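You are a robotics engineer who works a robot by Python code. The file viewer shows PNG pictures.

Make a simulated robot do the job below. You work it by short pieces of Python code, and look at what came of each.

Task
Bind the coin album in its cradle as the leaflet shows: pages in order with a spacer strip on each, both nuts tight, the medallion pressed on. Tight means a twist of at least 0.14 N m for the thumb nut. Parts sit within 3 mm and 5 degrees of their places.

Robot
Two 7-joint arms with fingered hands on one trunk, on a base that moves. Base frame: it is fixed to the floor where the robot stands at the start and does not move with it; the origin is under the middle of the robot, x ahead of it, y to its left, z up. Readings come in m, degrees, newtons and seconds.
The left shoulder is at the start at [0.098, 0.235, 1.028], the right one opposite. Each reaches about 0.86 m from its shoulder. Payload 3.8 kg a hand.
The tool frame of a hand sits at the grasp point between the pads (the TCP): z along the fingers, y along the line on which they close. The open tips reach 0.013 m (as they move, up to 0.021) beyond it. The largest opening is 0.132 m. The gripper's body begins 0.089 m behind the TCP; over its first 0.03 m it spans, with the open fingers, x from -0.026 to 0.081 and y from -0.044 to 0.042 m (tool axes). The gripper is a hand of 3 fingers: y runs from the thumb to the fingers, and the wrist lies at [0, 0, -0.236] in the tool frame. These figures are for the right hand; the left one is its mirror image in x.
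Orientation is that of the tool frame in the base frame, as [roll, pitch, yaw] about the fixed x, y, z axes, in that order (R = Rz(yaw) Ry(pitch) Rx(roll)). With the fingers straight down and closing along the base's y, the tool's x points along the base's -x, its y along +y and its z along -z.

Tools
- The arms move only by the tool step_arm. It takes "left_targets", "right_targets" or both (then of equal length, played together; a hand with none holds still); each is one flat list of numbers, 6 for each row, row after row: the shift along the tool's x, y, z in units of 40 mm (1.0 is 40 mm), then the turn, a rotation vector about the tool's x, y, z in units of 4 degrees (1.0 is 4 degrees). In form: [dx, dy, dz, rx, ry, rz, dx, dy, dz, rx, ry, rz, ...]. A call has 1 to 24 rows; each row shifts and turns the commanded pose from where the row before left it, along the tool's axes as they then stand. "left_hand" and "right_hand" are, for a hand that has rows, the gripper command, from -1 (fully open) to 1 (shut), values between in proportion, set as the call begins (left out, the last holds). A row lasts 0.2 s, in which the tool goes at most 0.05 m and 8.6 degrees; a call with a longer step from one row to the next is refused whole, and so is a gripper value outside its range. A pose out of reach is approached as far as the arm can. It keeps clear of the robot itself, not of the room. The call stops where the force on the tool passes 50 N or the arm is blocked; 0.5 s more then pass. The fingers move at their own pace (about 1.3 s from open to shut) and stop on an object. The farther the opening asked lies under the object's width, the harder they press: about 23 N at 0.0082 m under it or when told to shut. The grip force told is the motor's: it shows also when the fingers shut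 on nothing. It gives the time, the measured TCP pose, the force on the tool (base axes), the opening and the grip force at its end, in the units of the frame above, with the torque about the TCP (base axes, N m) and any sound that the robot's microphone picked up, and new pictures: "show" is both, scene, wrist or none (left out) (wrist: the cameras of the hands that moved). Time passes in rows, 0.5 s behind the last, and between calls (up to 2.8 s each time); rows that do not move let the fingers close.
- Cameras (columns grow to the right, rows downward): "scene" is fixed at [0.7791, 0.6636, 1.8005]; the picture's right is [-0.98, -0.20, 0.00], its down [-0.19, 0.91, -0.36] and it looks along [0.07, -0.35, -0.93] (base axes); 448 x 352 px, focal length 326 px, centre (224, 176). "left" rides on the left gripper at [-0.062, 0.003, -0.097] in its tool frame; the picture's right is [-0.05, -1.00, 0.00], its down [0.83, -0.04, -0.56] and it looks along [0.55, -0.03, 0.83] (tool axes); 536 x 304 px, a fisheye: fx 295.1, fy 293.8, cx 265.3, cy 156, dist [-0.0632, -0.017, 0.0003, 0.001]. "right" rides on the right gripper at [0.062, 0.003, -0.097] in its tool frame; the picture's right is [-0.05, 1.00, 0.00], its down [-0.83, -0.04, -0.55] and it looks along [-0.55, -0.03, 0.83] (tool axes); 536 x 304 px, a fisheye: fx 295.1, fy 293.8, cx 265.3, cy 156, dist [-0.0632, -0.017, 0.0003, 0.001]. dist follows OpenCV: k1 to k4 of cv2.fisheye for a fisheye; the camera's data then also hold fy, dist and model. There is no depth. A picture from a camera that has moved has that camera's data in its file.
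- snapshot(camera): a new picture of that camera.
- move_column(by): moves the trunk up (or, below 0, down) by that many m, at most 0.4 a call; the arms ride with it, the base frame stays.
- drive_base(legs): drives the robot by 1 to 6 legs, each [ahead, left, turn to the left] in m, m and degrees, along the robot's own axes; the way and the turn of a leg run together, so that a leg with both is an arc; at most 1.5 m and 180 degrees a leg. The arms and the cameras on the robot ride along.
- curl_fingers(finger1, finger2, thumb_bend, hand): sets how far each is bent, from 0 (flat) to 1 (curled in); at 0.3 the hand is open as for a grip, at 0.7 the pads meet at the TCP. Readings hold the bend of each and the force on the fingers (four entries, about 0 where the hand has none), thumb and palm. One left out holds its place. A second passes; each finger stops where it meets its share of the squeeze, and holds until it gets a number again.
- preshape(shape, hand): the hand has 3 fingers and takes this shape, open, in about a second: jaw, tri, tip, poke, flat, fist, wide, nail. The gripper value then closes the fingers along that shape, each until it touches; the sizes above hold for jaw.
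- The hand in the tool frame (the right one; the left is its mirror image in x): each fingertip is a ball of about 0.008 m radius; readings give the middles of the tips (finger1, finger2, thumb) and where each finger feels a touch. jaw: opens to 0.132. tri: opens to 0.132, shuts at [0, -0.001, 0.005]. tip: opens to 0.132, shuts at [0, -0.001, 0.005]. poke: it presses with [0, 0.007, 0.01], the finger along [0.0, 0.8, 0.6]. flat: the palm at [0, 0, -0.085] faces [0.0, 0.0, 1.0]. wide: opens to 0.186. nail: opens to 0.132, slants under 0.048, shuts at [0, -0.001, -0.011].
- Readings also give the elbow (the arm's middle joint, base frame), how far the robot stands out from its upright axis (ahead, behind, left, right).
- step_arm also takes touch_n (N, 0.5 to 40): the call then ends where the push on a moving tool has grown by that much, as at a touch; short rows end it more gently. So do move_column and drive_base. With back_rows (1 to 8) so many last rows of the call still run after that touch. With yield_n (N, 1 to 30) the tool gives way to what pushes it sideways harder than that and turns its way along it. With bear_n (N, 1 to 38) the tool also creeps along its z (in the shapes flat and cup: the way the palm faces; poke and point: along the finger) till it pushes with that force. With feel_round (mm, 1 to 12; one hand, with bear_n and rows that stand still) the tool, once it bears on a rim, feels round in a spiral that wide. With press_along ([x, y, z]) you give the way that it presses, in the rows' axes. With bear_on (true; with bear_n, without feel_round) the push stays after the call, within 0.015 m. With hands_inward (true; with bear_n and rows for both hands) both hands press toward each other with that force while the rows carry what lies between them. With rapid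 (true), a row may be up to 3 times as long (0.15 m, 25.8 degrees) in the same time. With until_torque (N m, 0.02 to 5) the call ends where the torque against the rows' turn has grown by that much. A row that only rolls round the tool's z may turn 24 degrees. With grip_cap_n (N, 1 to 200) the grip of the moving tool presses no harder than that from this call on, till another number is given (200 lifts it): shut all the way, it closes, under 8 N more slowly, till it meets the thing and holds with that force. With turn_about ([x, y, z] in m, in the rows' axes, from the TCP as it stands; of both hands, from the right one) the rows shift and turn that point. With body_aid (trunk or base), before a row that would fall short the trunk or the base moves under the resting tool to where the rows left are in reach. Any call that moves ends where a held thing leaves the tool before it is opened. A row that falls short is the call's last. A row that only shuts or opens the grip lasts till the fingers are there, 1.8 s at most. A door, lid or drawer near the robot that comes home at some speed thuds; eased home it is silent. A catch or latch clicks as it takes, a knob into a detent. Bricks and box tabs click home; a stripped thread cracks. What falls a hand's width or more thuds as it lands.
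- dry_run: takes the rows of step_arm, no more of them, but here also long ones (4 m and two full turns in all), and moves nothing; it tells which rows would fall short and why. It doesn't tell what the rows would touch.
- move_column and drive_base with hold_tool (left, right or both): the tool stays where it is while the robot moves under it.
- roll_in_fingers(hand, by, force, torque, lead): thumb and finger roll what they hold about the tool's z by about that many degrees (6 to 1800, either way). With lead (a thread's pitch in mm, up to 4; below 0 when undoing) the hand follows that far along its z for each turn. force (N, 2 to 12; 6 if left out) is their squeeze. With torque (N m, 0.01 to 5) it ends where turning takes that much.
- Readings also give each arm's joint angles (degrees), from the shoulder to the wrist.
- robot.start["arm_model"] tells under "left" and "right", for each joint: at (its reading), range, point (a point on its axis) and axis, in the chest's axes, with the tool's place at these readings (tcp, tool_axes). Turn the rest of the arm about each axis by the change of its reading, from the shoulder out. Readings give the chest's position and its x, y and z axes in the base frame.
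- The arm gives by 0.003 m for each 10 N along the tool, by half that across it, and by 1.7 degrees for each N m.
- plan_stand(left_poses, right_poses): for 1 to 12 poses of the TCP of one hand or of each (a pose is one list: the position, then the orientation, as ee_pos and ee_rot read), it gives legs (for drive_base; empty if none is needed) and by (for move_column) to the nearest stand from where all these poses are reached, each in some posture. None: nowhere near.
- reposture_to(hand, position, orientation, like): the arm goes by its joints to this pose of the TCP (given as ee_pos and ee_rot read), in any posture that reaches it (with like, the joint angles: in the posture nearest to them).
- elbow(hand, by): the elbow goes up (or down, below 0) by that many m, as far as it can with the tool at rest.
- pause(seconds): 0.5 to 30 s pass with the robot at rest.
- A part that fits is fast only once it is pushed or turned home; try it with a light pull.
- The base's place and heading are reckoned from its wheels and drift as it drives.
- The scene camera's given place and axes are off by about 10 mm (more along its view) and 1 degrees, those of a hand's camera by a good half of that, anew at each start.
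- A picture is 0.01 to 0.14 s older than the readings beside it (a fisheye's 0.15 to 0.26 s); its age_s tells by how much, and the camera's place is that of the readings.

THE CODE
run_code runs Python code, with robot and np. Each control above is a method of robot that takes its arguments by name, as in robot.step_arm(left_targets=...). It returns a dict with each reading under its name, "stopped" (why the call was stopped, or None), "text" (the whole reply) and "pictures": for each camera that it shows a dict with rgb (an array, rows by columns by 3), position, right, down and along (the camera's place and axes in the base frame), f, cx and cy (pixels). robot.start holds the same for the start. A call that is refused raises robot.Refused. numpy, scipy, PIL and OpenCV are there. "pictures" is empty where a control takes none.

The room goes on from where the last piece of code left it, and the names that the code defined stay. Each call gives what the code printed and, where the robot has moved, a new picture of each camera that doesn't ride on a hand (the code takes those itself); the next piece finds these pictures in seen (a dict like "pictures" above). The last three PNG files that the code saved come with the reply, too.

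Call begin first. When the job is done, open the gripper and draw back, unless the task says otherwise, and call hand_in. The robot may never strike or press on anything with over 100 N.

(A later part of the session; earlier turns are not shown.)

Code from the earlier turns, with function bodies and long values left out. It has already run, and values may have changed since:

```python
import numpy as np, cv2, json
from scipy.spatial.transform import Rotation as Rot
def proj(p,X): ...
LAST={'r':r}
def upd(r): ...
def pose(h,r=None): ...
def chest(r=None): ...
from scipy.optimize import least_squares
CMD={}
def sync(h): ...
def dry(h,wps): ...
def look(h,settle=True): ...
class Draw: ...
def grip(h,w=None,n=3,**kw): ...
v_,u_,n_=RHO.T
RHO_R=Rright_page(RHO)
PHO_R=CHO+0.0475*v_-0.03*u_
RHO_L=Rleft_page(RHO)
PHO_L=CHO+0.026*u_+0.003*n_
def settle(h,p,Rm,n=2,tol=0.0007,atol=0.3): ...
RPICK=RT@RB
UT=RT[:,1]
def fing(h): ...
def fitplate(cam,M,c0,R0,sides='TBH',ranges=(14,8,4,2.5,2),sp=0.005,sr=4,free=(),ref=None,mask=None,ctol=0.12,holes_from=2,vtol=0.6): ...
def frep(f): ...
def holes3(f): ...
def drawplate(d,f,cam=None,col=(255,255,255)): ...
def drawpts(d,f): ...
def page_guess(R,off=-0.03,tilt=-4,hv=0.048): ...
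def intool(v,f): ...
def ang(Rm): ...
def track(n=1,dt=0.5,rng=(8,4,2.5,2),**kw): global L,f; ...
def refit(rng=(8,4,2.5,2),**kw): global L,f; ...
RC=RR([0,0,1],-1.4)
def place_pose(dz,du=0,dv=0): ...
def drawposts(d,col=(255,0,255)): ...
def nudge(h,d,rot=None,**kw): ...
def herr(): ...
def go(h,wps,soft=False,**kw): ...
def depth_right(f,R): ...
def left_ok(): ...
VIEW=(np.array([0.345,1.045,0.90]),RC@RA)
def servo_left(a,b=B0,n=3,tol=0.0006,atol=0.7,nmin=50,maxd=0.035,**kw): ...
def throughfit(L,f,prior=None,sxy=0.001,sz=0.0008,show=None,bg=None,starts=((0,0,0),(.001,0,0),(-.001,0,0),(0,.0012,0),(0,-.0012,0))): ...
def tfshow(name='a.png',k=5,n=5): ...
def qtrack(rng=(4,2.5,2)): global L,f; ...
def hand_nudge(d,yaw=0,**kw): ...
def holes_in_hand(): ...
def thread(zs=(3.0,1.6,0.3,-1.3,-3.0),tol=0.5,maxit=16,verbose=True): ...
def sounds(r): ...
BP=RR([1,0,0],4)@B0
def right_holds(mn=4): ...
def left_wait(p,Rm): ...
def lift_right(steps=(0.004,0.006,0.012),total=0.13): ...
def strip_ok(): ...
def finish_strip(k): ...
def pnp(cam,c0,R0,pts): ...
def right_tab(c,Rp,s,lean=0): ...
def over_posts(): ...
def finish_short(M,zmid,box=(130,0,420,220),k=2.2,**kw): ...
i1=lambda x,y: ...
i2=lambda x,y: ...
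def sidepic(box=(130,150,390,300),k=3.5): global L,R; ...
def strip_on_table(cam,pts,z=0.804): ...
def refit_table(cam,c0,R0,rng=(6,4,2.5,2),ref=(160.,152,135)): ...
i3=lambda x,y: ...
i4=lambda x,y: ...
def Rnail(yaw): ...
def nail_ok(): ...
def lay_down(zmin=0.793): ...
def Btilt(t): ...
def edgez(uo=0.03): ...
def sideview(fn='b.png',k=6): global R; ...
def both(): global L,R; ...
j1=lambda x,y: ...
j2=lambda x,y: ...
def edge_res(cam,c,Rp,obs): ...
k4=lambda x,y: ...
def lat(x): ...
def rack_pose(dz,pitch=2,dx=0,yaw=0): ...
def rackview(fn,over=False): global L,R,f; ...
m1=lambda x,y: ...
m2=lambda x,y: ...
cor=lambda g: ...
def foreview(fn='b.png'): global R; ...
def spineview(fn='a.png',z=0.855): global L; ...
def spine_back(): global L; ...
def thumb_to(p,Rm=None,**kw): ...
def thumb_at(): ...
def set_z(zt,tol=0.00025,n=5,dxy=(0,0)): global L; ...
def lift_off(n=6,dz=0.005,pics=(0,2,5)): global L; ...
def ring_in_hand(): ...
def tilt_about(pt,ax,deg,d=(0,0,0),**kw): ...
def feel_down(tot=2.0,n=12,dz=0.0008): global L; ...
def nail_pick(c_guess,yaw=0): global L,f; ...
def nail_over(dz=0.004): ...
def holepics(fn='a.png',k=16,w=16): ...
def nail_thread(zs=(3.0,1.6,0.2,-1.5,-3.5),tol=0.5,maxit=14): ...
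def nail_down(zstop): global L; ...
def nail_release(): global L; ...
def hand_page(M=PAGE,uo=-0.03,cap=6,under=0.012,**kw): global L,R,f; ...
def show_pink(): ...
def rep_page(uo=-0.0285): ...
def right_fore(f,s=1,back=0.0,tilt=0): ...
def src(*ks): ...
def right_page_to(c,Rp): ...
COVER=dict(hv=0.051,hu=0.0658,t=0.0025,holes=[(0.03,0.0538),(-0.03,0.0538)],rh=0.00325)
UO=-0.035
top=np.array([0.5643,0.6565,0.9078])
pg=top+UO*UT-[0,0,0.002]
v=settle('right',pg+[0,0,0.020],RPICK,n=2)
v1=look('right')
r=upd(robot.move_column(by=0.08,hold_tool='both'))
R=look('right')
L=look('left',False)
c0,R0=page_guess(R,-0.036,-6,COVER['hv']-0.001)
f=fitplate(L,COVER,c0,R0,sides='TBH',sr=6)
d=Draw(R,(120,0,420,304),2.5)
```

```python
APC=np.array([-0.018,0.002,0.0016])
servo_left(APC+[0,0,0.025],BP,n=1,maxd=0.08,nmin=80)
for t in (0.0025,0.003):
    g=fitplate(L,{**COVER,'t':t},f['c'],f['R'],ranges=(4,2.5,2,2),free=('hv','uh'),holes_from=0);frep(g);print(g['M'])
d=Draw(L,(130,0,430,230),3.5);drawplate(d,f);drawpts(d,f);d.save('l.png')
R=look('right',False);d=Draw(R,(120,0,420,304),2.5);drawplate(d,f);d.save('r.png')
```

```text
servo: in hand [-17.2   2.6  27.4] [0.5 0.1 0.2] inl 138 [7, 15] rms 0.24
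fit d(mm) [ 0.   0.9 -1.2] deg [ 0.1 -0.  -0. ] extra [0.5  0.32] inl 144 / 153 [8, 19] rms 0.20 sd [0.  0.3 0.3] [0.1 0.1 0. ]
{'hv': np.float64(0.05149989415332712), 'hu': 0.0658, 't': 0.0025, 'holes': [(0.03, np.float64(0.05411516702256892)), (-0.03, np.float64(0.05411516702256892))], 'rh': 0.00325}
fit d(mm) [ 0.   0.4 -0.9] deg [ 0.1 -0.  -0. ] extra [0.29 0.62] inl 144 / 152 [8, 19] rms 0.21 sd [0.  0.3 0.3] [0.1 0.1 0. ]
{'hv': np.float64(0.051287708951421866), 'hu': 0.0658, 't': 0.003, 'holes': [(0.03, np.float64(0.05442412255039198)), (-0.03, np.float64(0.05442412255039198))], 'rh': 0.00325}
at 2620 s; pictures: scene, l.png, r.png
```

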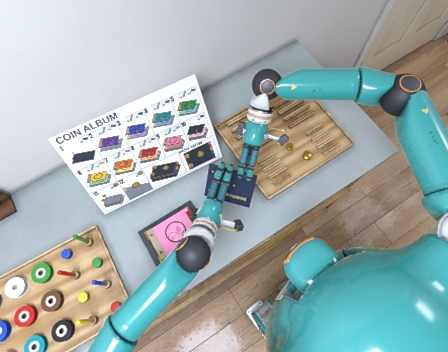

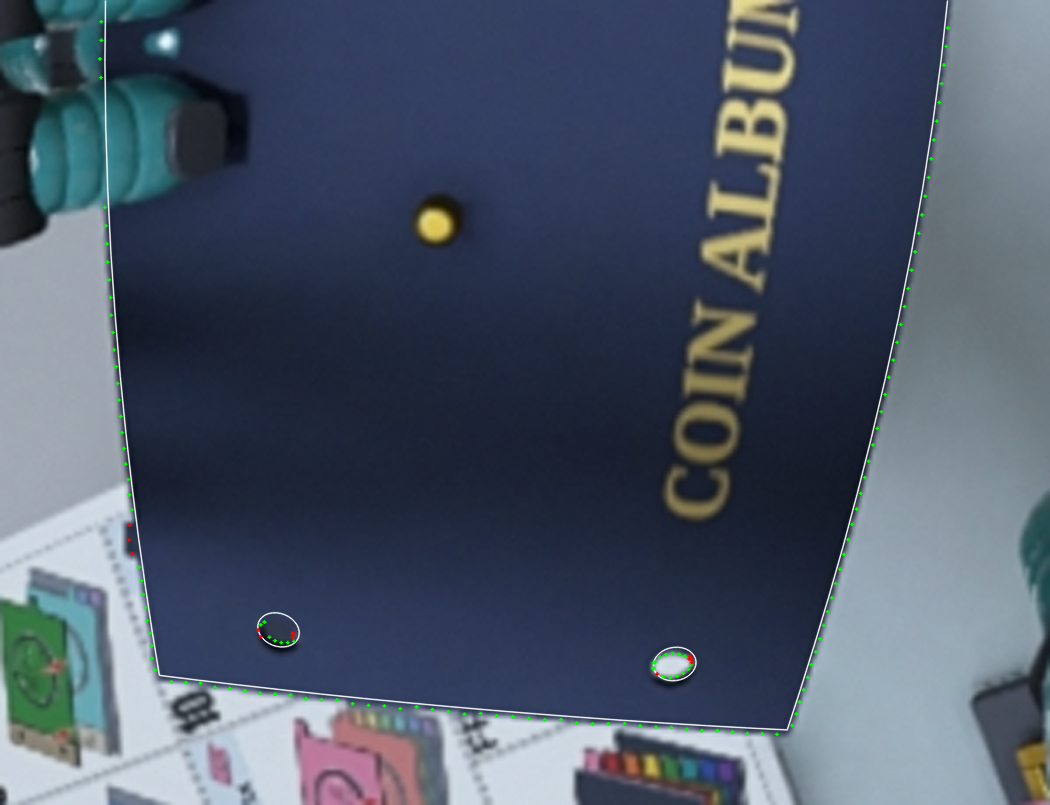

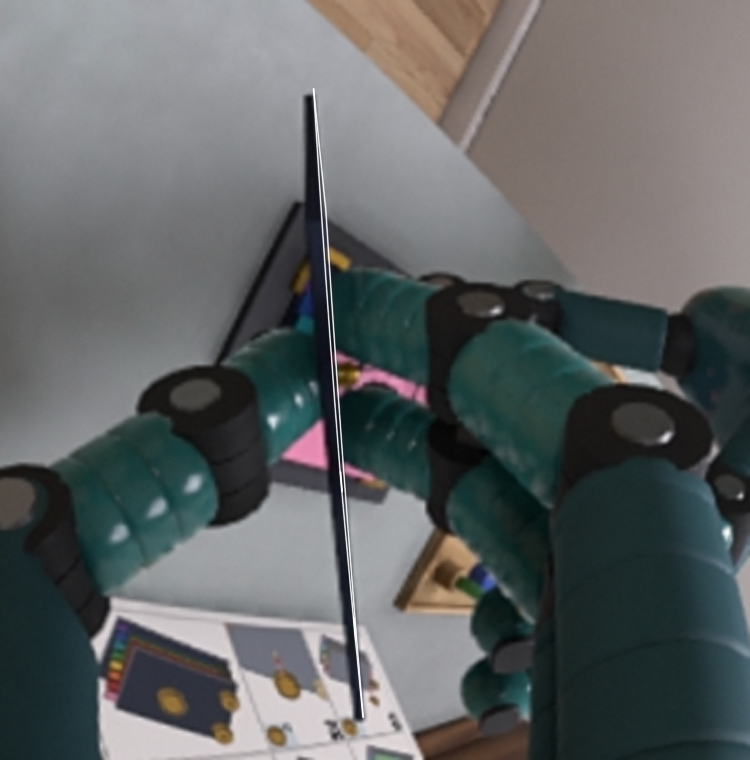

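```python
COVER=dict(hv=0.0513,hu=0.0658,t=0.003,holes=[(0.03,0.0544),(-0.03,0.0544)],rh=0.00325)
f=fitplate(L,COVER,f['c'],f['R'],ranges=(4,2.5,2,2),holes_from=0)
grip('left',2*COVER['hv']+0.015,n=2);servo_left(APC,BP,n=4,nmin=80);pf,pt=edgez(0.018)
R=look('right',False);d=Draw(R,(120,0,420,304),2.5);drawplate(d,f);d.save('r.png')
d=Draw(L,(0,0,536,304),2);drawplate(d,f);drawpts(d,f);d.save('l.png')
```

```text
servo: in hand [-17.5   1.9   1.4] [-0.1  0.1  0.3] inl 144 [17, 15] rms 0.27
edges in tool: finger [ 0.8 52.9  5.1] thumb [  0.2 -49.4  -2.3] tips [[-11.1, 66.1, 5.4], [11.6, 67.3, 5.4], [-0.1, -68.4, 4.2]]
at 2625 s; pictures: scene, r.png, l.png
```

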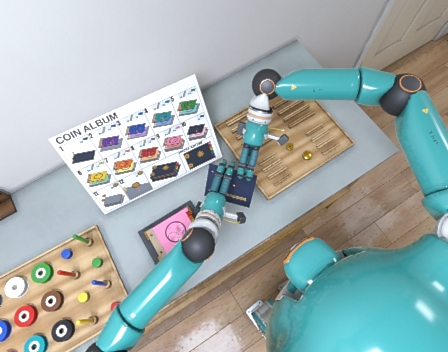

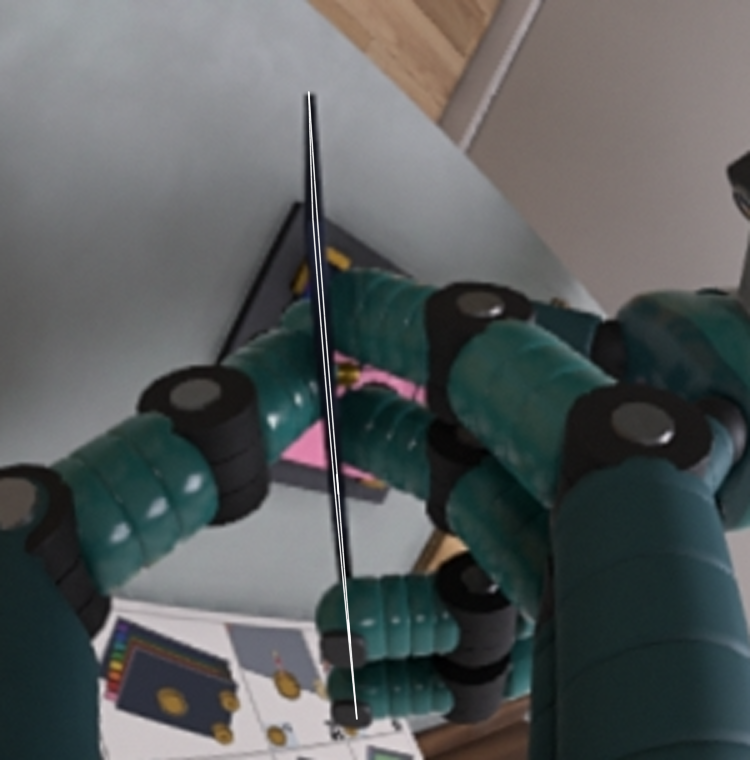

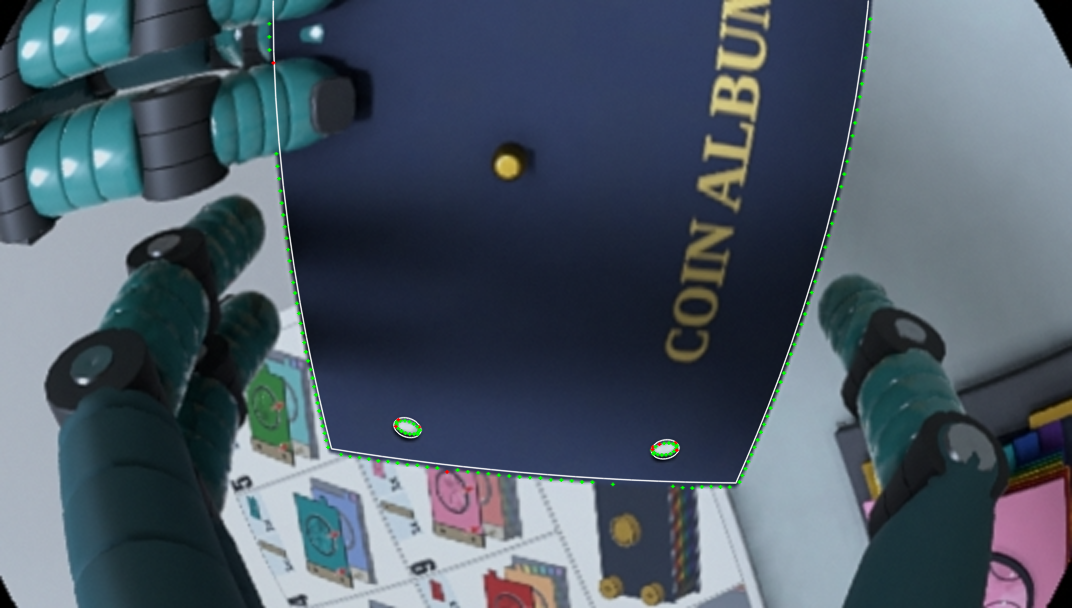

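```python
r=grip('left',2*COVER['hv']-0.012,n=6,grip_cap_n=7);track(2,1.0);print('left ok',left_ok());edgez(0.018);print(LAST['r'].get('left_touch'));fing('right')
```

```text
in hand [-18.8   0.    0.9] [0.5 3.8 1.9] inl 123 [15, 15] w 0.0979 ff [3.9, 3.5, 0.0, 0.0, 5.6, 0.1] touch z [0.0034, 0.0058, 0.0001]
in hand [-18.8   0.    0.9] [0.5 3.8 1.9] inl 125 [16, 16] w 0.0979 ff [3.8, 3.6, 0.0, 0.0, 5.7, 0.1] touch z [0.0044, 0.005, -0.0004]
left ok True
edges in tool: finger [ 0.9 50.6  4.2] thumb [ -2.5 -51.7  -2.7] tips [[-11.5, 56.9, 5.4], [11.6, 56.3, 4.4], [-0.2, -60.5, 3.8]]
[[-0.0119, 0.0508, 0.0044], [0.0109, 0.0502, 0.005], [0.0, -0.0533, -0.0004]]
right w 0.0 gf 23.1 ff [10.5, 10.5, 0.0, 0.0, 20.8, 0.0] tips [[0.0126, 0.006, 0.005], [-0.0122, 0.0065, 0.0052], [0.0007, -0.008, 0.0046]] F [-1.5  2.2 -0.9]
at 2629 s; pictures: scene
```

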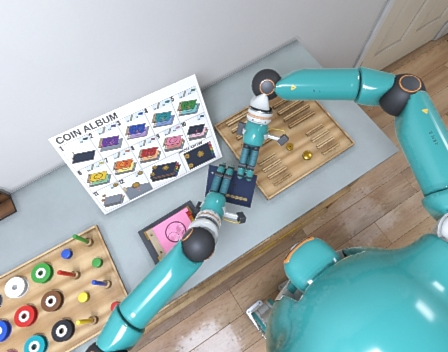

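```python
grip('right',0.010,n=3);track(1,1.0,rng=(14,8,4,2.5,2));edgez(0.018);fing('right');track(2,2.0);edgez(0.018);print(left_ok())
```

```text
in hand [-18.8  -0.7   0.7] [-0.1  3.8  1.7] inl 127 [17, 15] w 0.0975 ff [3.0, 3.1, 0.1, 0.1, 6.5, 0.0] touch z [0.004, 0.005, -0.0001]
edges in tool: finger [ 0.7 50.   4. ] thumb [ -2.3 -52.4  -2.7] tips [[-11.5, 56.9, 5.4], [11.6, 56.3, 4.4], [-0.2, -60.5, 3.8]]
right w 0.0106 gf 0.1 ff [0.1, 0.0, 0.0, 0.0, 0.0, 0.1] tips [[0.0123, 0.0134, 0.0053], [-0.0116, 0.0123, 0.0045], [-0.0003, -0.0139, 0.0033]] F [ 0.2 -1.3  0. ]
in hand [-18.8  -0.7   0.7] [-0.1  3.8  1.7] inl 129 [18, 16] w 0.0975 ff [3.0, 3.1, 0.0, 0.1, 6.5, 0.0] touch z [0.0035, 0.0048, -0.0005]
in hand [-18.8  -0.7   0.7] [-0.1  3.8  1.7] inl 126 [17, 14] w 0.0975 ff [3.2, 3.1, 0.1, 0.0, 6.6, 0.0] touch z [0.0041, 0.005, 0.0007]
edges in tool: finger [ 0.7 50.   4.1] thumb [ -2.3 -52.4  -2.7] tips [[-11.5, 56.9, 5.4], [11.6, 56.3, 4.4], [-0.2, -60.5, 3.8]]
True
at 2636 s; pictures: scene
```

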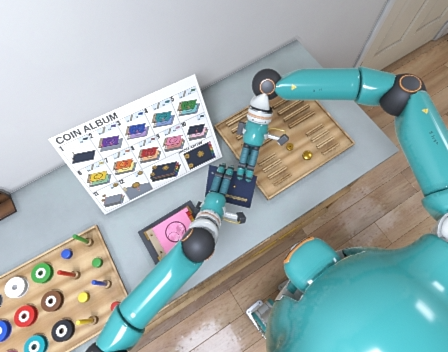

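```python
grip('right',0.03,n=2)
go('right',[(CMD['right'][0]+0.05*v_,None),([0.40,0.62,1.05],RPICK)],step=0.025);qtrack((8,4,2));edgez(0.018)
CMD['left']=L['tool'];p1,R1=place_pose(0.08,-0.06);p2,_=place_pose(0.03,-0.03)
go('left',[(p1,R1),(p2,R1)],step=0.015,ang=3.5);a,b=qtrack((12,8,4,2));edgez(0.018);fing('left');print(ang(b),f['n'])
d=Draw(L,(100,100,436,304),3);drawplate(d,f);drawposts(d);d.save('a.png')
CMD['left']=L['tool'];pt,Rt=place_pose(0.0065,-0.006);go('left',[(pt+[-0.0005,0,0],Rt)],step=0.006);a,b=qtrack((6,4,2));print('over posts',(a*1000).round(1),ang(b),f['n'],(herr()*1000).round(1));edgez(0.018)
E=throughfit(L,f);print(E[0]*1000,E[1]*1000,E[3]);tfshow('b.png',k=10,n=1)
```

```text
pose error [-0.0006 -0.0018  0.0028] 0.5195311386961217
edges in tool: finger [ 0.8 49.8  3.9] thumb [ -2.3 -52.5  -2.7] tips [[-11.4, 56.1, 5.0], [11.6, 56.3, 4.4], [-0.2, -60.5, 3.8]]
edges in tool: finger [ 0.7 49.9  4. ] thumb [ -2.4 -52.4  -2.7] tips [[-11.4, 56.1, 5.0], [11.6, 56.3, 4.4], [-0.2, -60.5, 3.8]]
left w 0.097 gf 6.8 ff [3.5, 3.1, 0.1, 0.1, 6.5, 0.1] tips [[-0.0114, 0.0561, 0.005], [0.0116, 0.0563, 0.0044], [-0.0002, -0.0605, 0.0038]] F [0.1 0.4 0. ]
[2.1 3.8 1.7] 148
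over posts [-18.8  -0.8   1.3] [2.1 3.7 1.7] 141 [[-1.1 -6.8  6.4]
 [-1.1 -7.   6.5]]
edges in tool: finger [ 0.8 49.9  3.9] thumb [ -2.4 -52.4  -2.7] tips [[-11.4, 56.1, 5.0], [11.6, 56.3, 4.4], [-0.2, -60.5, 3.8]]
[[-0.7363 -6.5363  8.099 ]
 [-0.7417 -6.7662  8.1546]] [-0.3653 -0.2026 -1.6495 -0.0368  0.034  -0.039 ] 100.88365902847113
at 2648 s; pictures: scene, a.png, b.png
```

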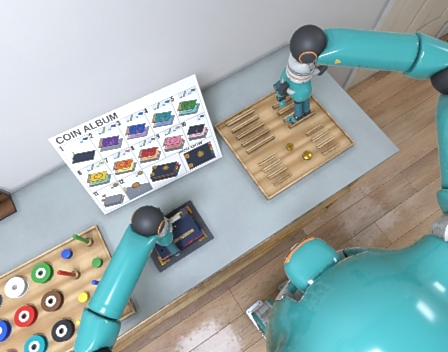

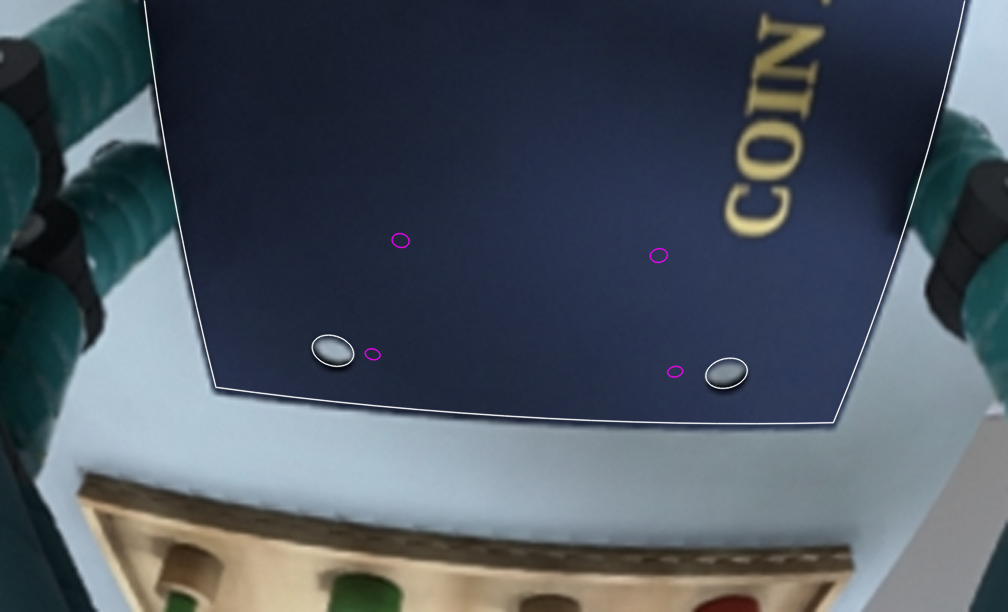

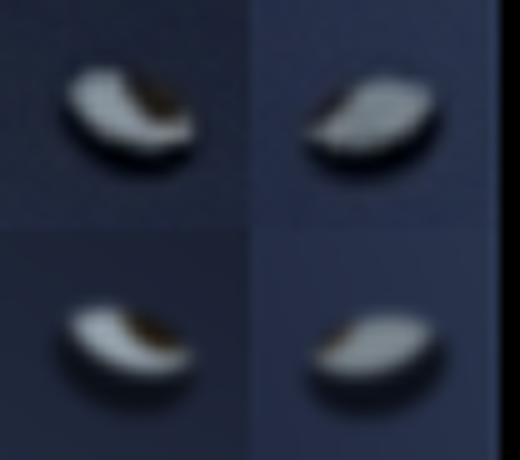

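```python
res=[]
for t in (0.002,0.0025,0.003):
    g=fitplate(L,{**COVER,'t':t},f['c'],f['R'],ranges=(4,2.5,2,2),free=('hv','uh','rh'),holes_from=0);frep(g)
    E=throughfit(L,g,starts=((0,0,0),));print(t,{k:np.round(v,4).tolist() for k,v in g['M'].items()},(E[0]*1000).round(1).tolist(),(E[1]*1000).round(1),round(E[3]),(intool(L,g)[0]*1000).round(1));res.append(g)
tfshow('b.png',k=7,n=3)
```

```text
fit d(mm) [-0.   0.8 -0.3] deg [ 0. -0. -0.] extra [ 0.42 -0.29 -0.37] inl 145 / 156 [15, 17] rms 0.17 sd [0.  0.2 0.2] [0.1 0.1 0. ]
0.002 {'hv': 0.0517, 'hu': 0.0658, 't': 0.002, 'holes': [[0.03, 0.0541], [-0.03, 0.0541]], 'rh': 0.0029} [[-0.7, -7.5, 6.8], [-0.6, -6.9, 6.8]] [-0.5  0.8 -0.6 -0.  -0.   0.4] 233 [-18.   -0.8   1.5]
fit d(mm) [-0.   0.3 -0. ] deg [ 0. -0. -0.] extra [ 0.15  0.24 -0.36] inl 142 / 156 [15, 14] rms 0.16 sd [0.  0.2 0.2] [0.1 0.1 0. ]
0.0025 {'hv': 0.0514, 'hu': 0.0658, 't': 0.0025, 'holes': [[0.03, 0.0546], [-0.03, 0.0546]], 'rh': 0.0029} [[-0.9, -6.1, 7.4], [-0.9, -6.9, 7.5]] [-0.2 -0.2 -1.  -0.  -0.3 -0.3] 223 [-18.5  -0.8   1.3]
fit d(mm) [-0.   0.3 -0.3] deg [ 0. -0. -0.] extra [ 0.16  0.56 -0.18] inl 142 / 155 [15, 14] rms 0.16 sd [0.  0.2 0.2] [0.1 0.1 0. ]
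0.003 {'hv': 0.0515, 'hu': 0.0658, 't': 0.003, 'holes': [[0.03, 0.055], [-0.03, 0.055]], 'rh': 0.0031} [[-0.9, -5.7, 7.1], [-0.9, -6.4, 7.1]] [-0.1 -0.4 -0.9  0.  -0.4 -0.3] 236 [-18.5  -0.8   1.6]
at 2648 s; pictures: b.png
```

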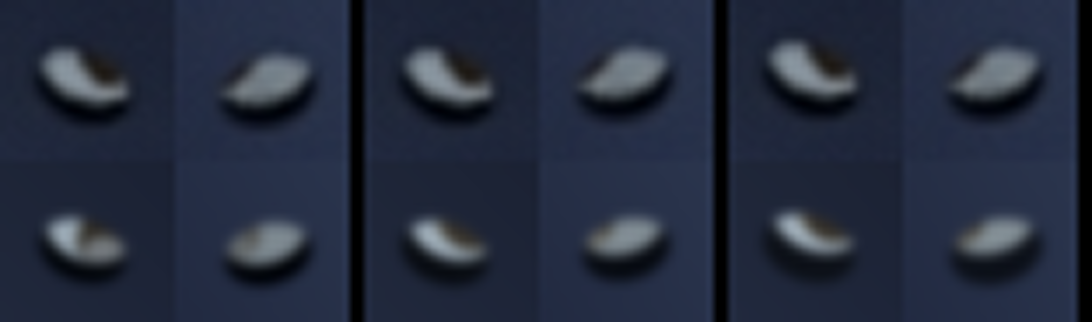

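```python
for t,hv,uh in ((0.002,0.0516,0.0541),(0.0025,0.0514,0.0543),(0.003,0.0513,0.0545)):
    M={**COVER,'t':t,'hv':hv,'holes':[(0.03,uh),(-0.03,uh)]}
    g=fitplate(L,M,f['c'],f['R'],ranges=(4,2.5,2,2),holes_from=0);frep(g)
    E=throughfit(L,g);print(t,(E[0]*1000).round(1).tolist(),(E[1]*1000).round(1),round(E[3]),(intool(L,g)[0]*1000).round(1))
tfshow('b.png',k=7,n=3)
```

```text
fit d(mm) [-0.   0.5 -0. ] deg [ 0.  0. -0.] extra [] inl 142 / 157 [15, 13] rms 0.23 sd [0.  0.1 0. ] [0.1 0.1 0. ]
0.002 [[-0.8, -6.8, 8.3], [-0.8, -7.0, 8.4]] [-0.4 -0.  -1.9 -0.1 -0.3 -0. ] 70 [-18.3  -0.8   1.3]
fit d(mm) [-0.   0.2  0.1] deg [ 0. -0. -0.] extra [] inl 141 / 156 [14, 14] rms 0.18 sd [0.  0.1 0. ] [0.1 0.1 0. ]
0.0025 [[-0.8, -6.8, 8.3], [-0.8, -7.0, 8.4]] [-0.4 -0.1 -1.8 -0.1 -0.1 -0. ] 58 [-18.6  -0.8   1.2]
fit d(mm) [ 0.  0. -0.] deg [-0.  0.  0.] extra [] inl 141 / 155 [14, 14] rms 0.22 sd [0.  0.1 0. ] [0.1 0.1 0. ]
0.003 [[-0.7, -6.5, 8.1], [-0.7, -6.8, 8.1]] [-0.4 -0.2 -1.7 -0.  -0.1 -0. ] 101 [-18.8  -0.8   1.3]
at 2648 s; pictures: b.png
```

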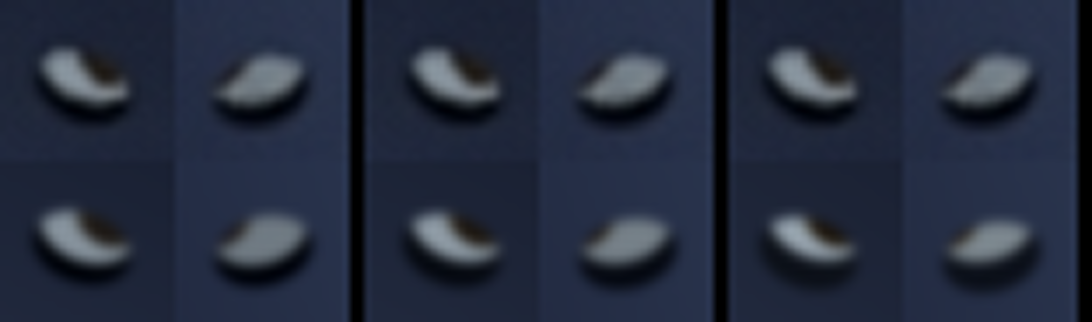

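```python
COVER=dict(hv=0.0514,hu=0.0658,t=0.0025,holes=[(0.03,0.0543),(-0.03,0.0543)],rh=0.00325)
f=fitplate(L,COVER,f['c'],f['R'],ranges=(4,2.5,2,2),holes_from=0)
dc=holes3(f).mean(0)-L['position'];slope=dc[1]/-dc[2];print(slope);CMD['left']=L['tool']
E=throughfit(L,f)[0]*1000
for zt in (5.0,3.5,2.5,2.5):
    e=E.mean(0);d=np.array([0,-slope*(zt-0.4),zt])-e;yw=-np.degrees((E[0,1]-E[1,1])/60)
    hand_nudge(d*[0.7,0.9,0.9]/1000,0.7*yw if abs(yw)>0.3 else 0);qtrack();E,x,sd,c=throughfit(L,f);E=E*1000
    print(E.round(1).tolist(),(x*1000).round(1),round(c),(holes_in_hand()[:,2]*1000).round(1),LAST['r']['left_finger forces'])
tfshow('b.png',k=7,n=4);holepics(k=12)
```

```text
0.9498317608576305
[[0.2, -5.2, 4.9], [0.2, -5.4, 4.9]] [-0.4 -0.3 -0.7 -0.  -0.1 -0. ] 60 [ 1.1 -2.7] [3.4, 3.1, 0.0, 0.0, 6.4, 0.0]
[[-0.5, -2.6, 3.3], [-0.5, -3.1, 3.3]] [-0.6 -0.  -0.7 -0.1 -0.2 -0.2] 52 [ 1.1 -2.7] [3.4, 3.0, 0.0, 0.0, 6.3, 0.1]
[[0.8, -1.5, 3.0], [0.8, -1.2, 3.1]] [-0.8 -0.4 -0.4  0.  -0.1 -0. ] 68 [ 1.1 -2.7] [3.4, 3.1, 0.1, 0.0, 6.5, 0.0]
[[-0.4, -2.9, 4.2], [-0.4, -2.8, 4.4]] [ 0.  -0.2 -0.  -0.  -0.2  0.1] 75 [-0.4 -4.4] [3.6, 3.6, 0.1, 0.1, 7.2, 0.1]
at 2652 s; pictures: scene, b.png, a.png
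```

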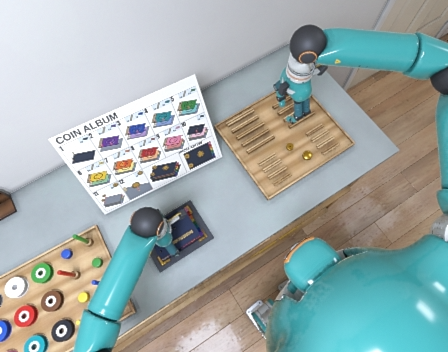

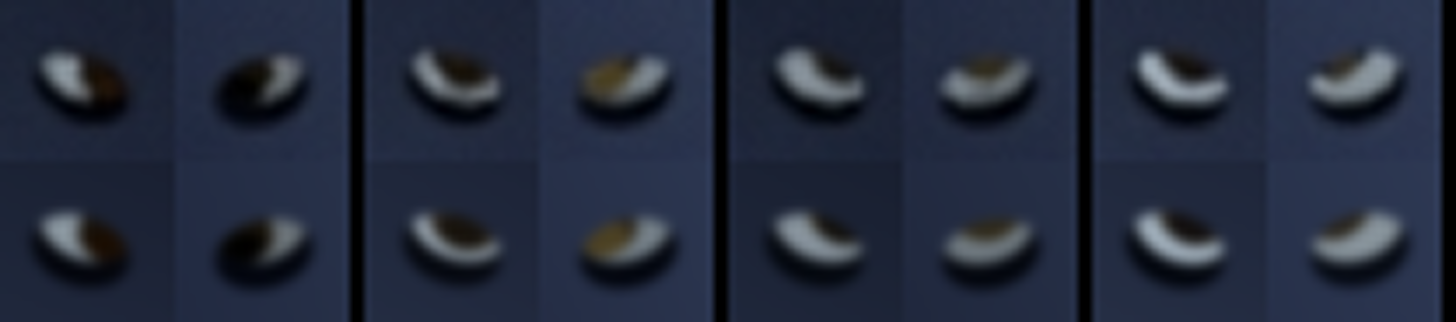

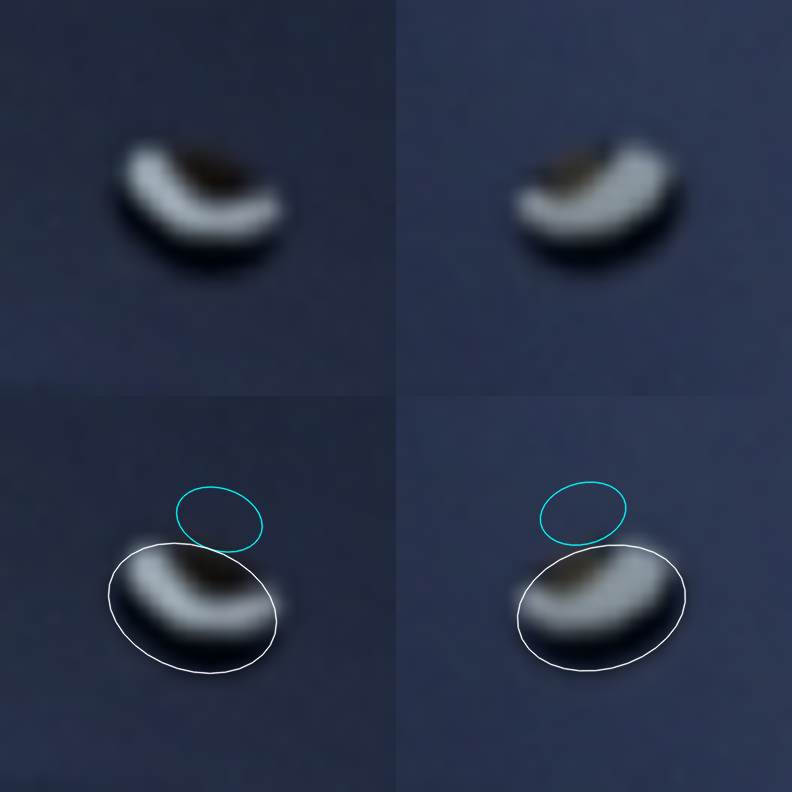

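```python
rep_page();edgez(0.018);print(LAST['r'].get('left_touch'))
ok=thread((2.6,1.0,0.0,-1.5,-3.5),tol=0.6);print(ok);edgez(0.018);rep_page();fing('left');holepics(k=12)
```

```text
[0.344  1.0493 0.8543] [2.6 0.2 0.1] corners z [0.8572, 0.8511, 0.8575, 0.8514]
edges in tool: finger [ 0.8 49.8  4.1] thumb [ -2.1 -52.7  -2.9] tips [[-12.4, 54.8, 4.5], [11.3, 54.1, 5.1], [-0.2, -58.5, 4.1]]
[[-0.0116, 0.05, 0.0055], [0.0104, 0.0499, 0.005], [-0.0002, -0.0545, -0.0013]]
0 e [ 0.5  0.8 -1.3] dy 2.0 shift [-2.8 -4.8] c271
part shifted
False
edges in tool: finger [ 1.5 50.6  6.2] thumb [ -2.6 -51.6  -4. ] tips [[-12.2, 51.9, 5.1], [12.5, 53.9, 4.9], [0.1, -56.6, 3.6]]
[0.3448 1.0498 0.8489] [9.3 2.1 0.4] corners z [0.8578, 0.8364, 0.8614, 0.8401]
left w 0.0911 gf 2.6 ff [2.0, 2.7, 0.0, 0.0, 3.3, 0.0] tips [[-0.0122, 0.0519, 0.0051], [0.0125, 0.0539, 0.0049], [0.0001, -0.0566, 0.0036]] F [0.8 0.5 0.3]
at 2654 s; pictures: scene, a.png
```

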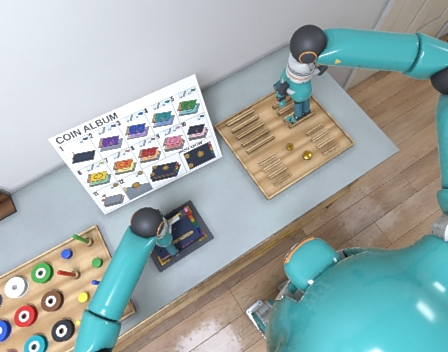

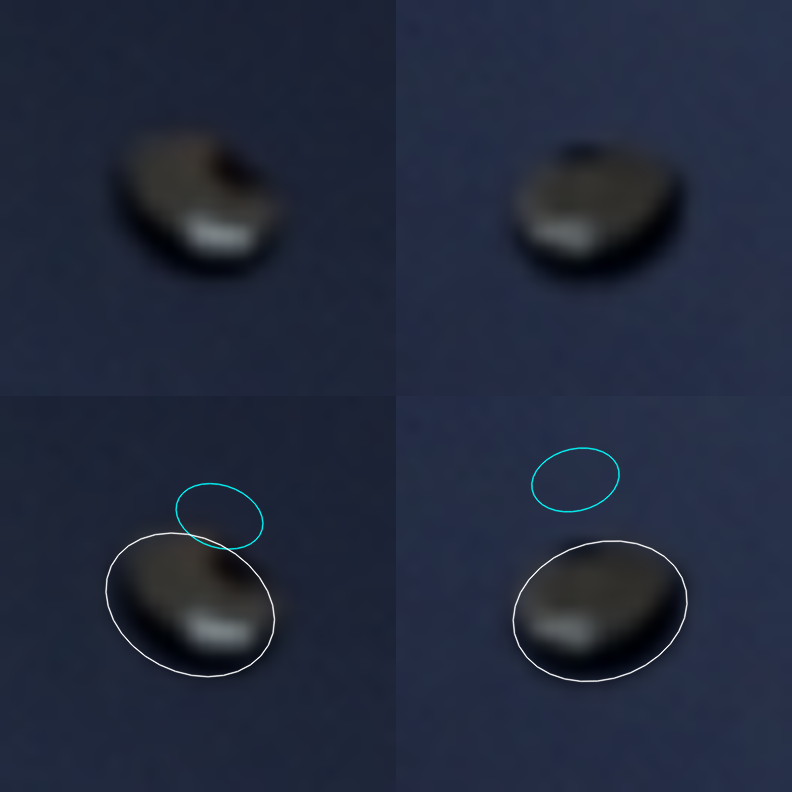

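```python
track(2,1.0,rng=(4,2.5,2));rep_page();edgez(0.018);print((herr()*1000).round(1));print(LAST['r'].get('left_touch'))
d=Draw(L,(0,0,536,304),2);drawplate(d,f);drawpts(d,f);drawposts(d);d.save('l.png');holepics(k=12)
```

```text
in hand [-15.8   2.8   4.5] [ 1.4 10.3  4.4] inl 100 [9, 9] w 0.09 ff [0.0, 0.0, 0.0, 0.1, 0.0, 0.0] touch z []
in hand [-15.3   3.5   4. ] [-0.6 10.1  4.9] inl 93 [9, 7] w 0.09 ff [0.1, 0.0, 0.1, 0.0, 0.0, 0.0] touch z []
[0.3485 1.0527 0.8497] [-2.6  6.5  3.2] corners z [0.841, 0.8466, 0.8528, 0.8584]
edges in tool: finger [ 6.9 52.4 13.1] thumb [ -1.7 -48.4  -5. ] tips [[-12.0, 53.5, 4.7], [12.4, 53.1, 4.6], [0.3, -54.2, 3.9]]
[[ 0.9  2.2 -8.6]
 [ 1.3 -1.  -1.7]]
None
at 2657 s; pictures: scene, l.png, a.png
```

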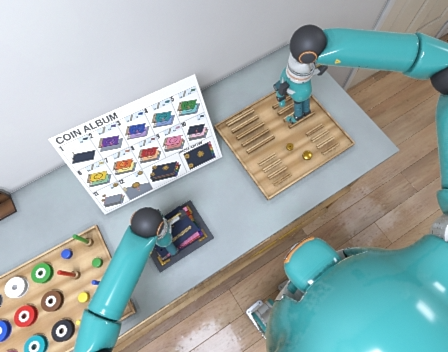

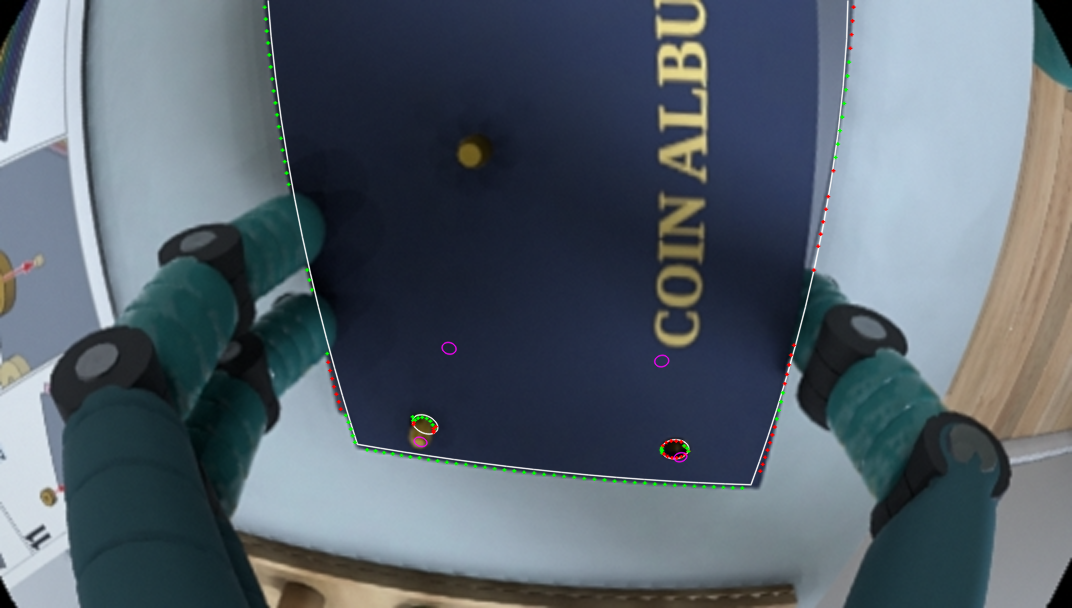

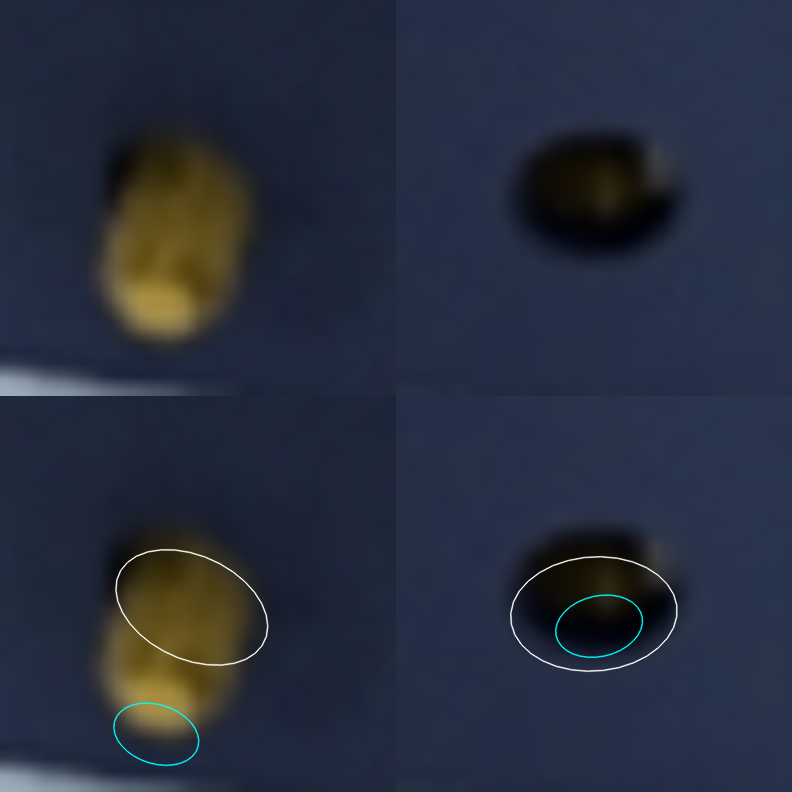

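```python
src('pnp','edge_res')
L=look('left');fing('left')
Draw(L,(130,150,430,270),3.6).save('a.png');Draw(L,(330,0,460,260),3.6).save('b.png')
```

```text
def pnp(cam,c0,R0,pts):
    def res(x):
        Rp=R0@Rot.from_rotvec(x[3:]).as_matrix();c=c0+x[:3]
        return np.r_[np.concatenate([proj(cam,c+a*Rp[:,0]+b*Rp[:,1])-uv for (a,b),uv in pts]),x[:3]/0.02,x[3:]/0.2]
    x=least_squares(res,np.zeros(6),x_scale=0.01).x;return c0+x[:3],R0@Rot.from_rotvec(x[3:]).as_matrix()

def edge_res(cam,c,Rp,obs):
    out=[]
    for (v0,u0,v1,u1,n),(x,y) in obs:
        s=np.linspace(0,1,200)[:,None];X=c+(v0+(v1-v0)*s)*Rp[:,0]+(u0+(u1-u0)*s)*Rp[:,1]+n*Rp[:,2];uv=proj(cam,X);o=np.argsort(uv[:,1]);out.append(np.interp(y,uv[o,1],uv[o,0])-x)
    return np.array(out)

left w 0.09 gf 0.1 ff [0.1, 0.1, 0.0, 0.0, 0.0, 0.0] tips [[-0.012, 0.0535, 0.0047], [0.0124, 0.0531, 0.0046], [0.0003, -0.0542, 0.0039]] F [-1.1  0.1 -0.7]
at 2658 s; pictures: scene, a.png, b.png
```

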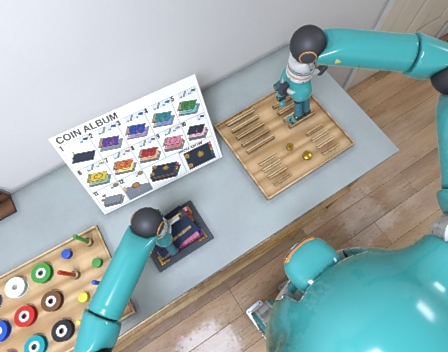

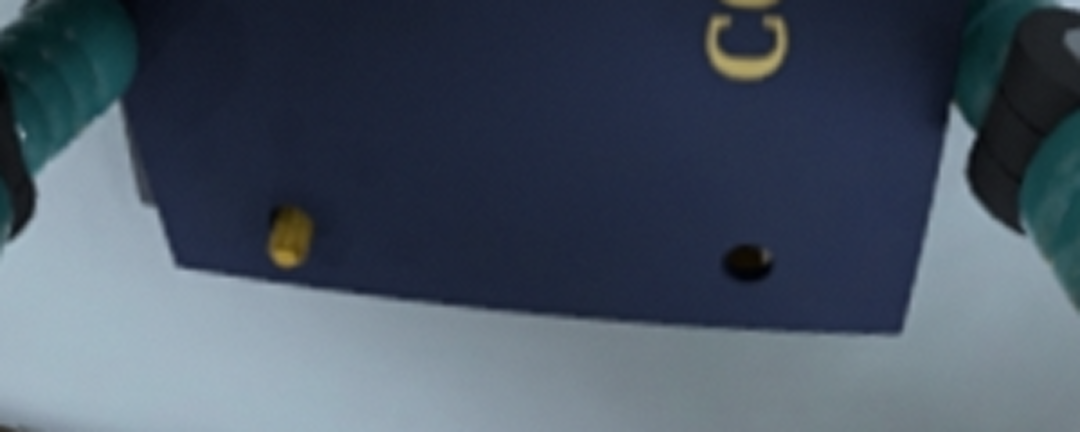

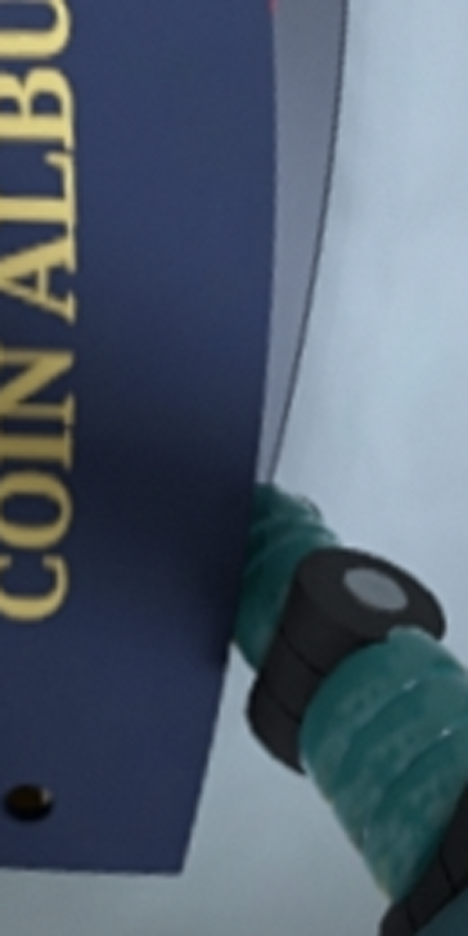

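```python
hv,hu,uh=COVER['hv'],COVER['hu'],0.0543
pts=[((hv,hu),(178.4,223.4)),((-hv,hu),(379.8,242.0)),((-0.03,uh),(337.3,222.3)),((0.03,uh),(210,210))]
obs=[((-hv,-hu,-hv,hu,0.00125),p) for p in((406.2,41.2),(405.9,3),(401.2,130))]
def res(x):
    Rp=RC@Rot.from_rotvec(x[3:]).as_matrix();c=x[:3]
    return np.r_[np.concatenate([proj(L,c+a*Rp[:,0]+b*Rp[:,1]+0.00125*Rp[:,2])-uv for (a,b),uv in pts]),edge_res(L,c,Rp,obs)]
s=least_squares(res,np.r_[0.35,1.05,0.846,0.05,0.1,0.06],x_scale=0.01);print(s.x[:3],np.degrees(s.x[3:]),s.fun.round(1))
f=fitplate(L,COVER,s.x[:3],RC@Rot.from_rotvec(s.x[3:]).as_matrix(),ranges=(2.5,2,2),holes_from=9,sp=0.002,sr=1.5);frep(f);rep_page();print((herr()*1000).round(1));edgez(0.018)
d=Draw(L,(100,0,460,270),3);drawplate(d,f);drawpts(d,f);drawposts(d);d.save('l.png')
```

```text
[0.3519 1.0494 0.8467] [1.7842 9.6659 6.4265] [-0.3 -0.8 -0.1  0.   0.4 -0.1  0.2  0.8  0.4 -0.3 -0.2]
fit d(mm) [0.2 0.4 0.7] deg [-0.4  0.1  0.3] extra [] inl 103 / 110 [0, 0] rms 0.13 sd [0.  0.1 0.1] [0.1 0.1 0. ]
[0.3522 1.0498 0.8474] [1.4 9.7 6.7] corners z [0.841, 0.8365, 0.8582, 0.8537]
[[ 1.1  1.1 -8.3]
 [ 2.2 -6.   1.7]]
edges in tool: finger [ 7.6 54.2 16.8] thumb [ -8.  -44.7  -6.3] tips [[-12.0, 53.5, 4.7], [12.4, 53.1, 4.6], [0.3, -54.2, 3.9]]
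at 2658 s; pictures: l.png
```

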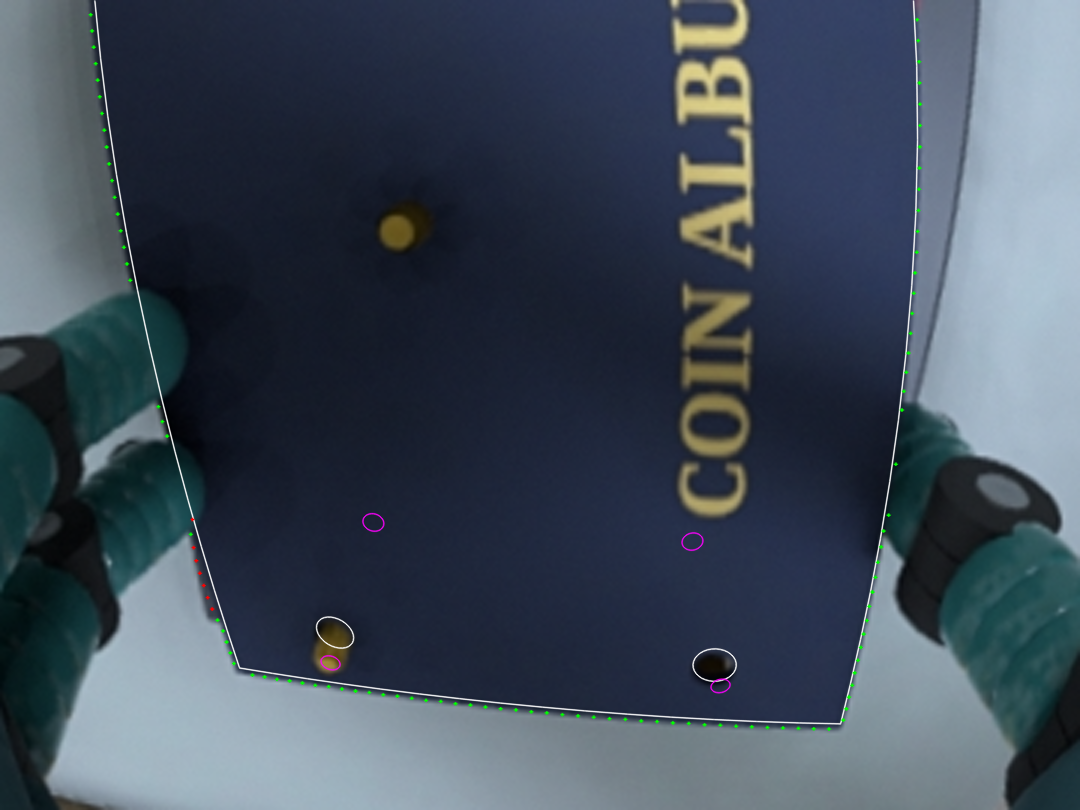

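```python
r=grip('left',0.132,n=5,grip_cap_n=10);print(sounds(r));CMD['left']=pose('left');print(CMD['left'][0])
nudge('left',[0,0,0.012],step=0.004)
RV=VIEW[1]
go('left',[([0.345,1.047,0.866],RV)],step=0.008,ang=3)
refit((4,2.5,2,2),holes_from=9,sp=0.002,sr=1.5);frep(f);rep_page();print((herr()*1000).round(1))
def tipsw(): P,Rm=L['tool'];return np.array([P+Rm@t for t in L['tips']])
def tips_in_plate(): return ((tipsw()-f['c'])@f['R']*1000).round(1).tolist()
print(tips_in_plate())
d=Draw(L,(0,0,536,304),2);drawplate(d,f);drawpts(d,f);drawposts(d);d.save('l.png')
```

```text
[]
[0.3448 1.068  0.8517]
pose error [0.0017 0.0009 0.0024] 0.10000000000004479
pose error [-0.0002  0.0002  0.0031] 0.34661146041828006
fit d(mm) [-0.5 -0.9  0.6] deg [ 0.2 -0.1  0.5] extra [] inl 133 / 141 [0, 0] rms 0.13 sd [0.  0.1 0.1] [0.1 0.1 0. ]
[0.3519 1.0489 0.848 ] [1.6 9.7 7.2] corners z [0.842, 0.837, 0.859, 0.854]
[[ 0.4  0.4 -7.4]
 [ 1.5 -7.3  2.5]]
[[61.4, -21.7, 28.3], [64.3, 3.8, 26.8], [-82.8, 9.3, 3.0]]
at 2663 s; pictures: scene, l.png
```

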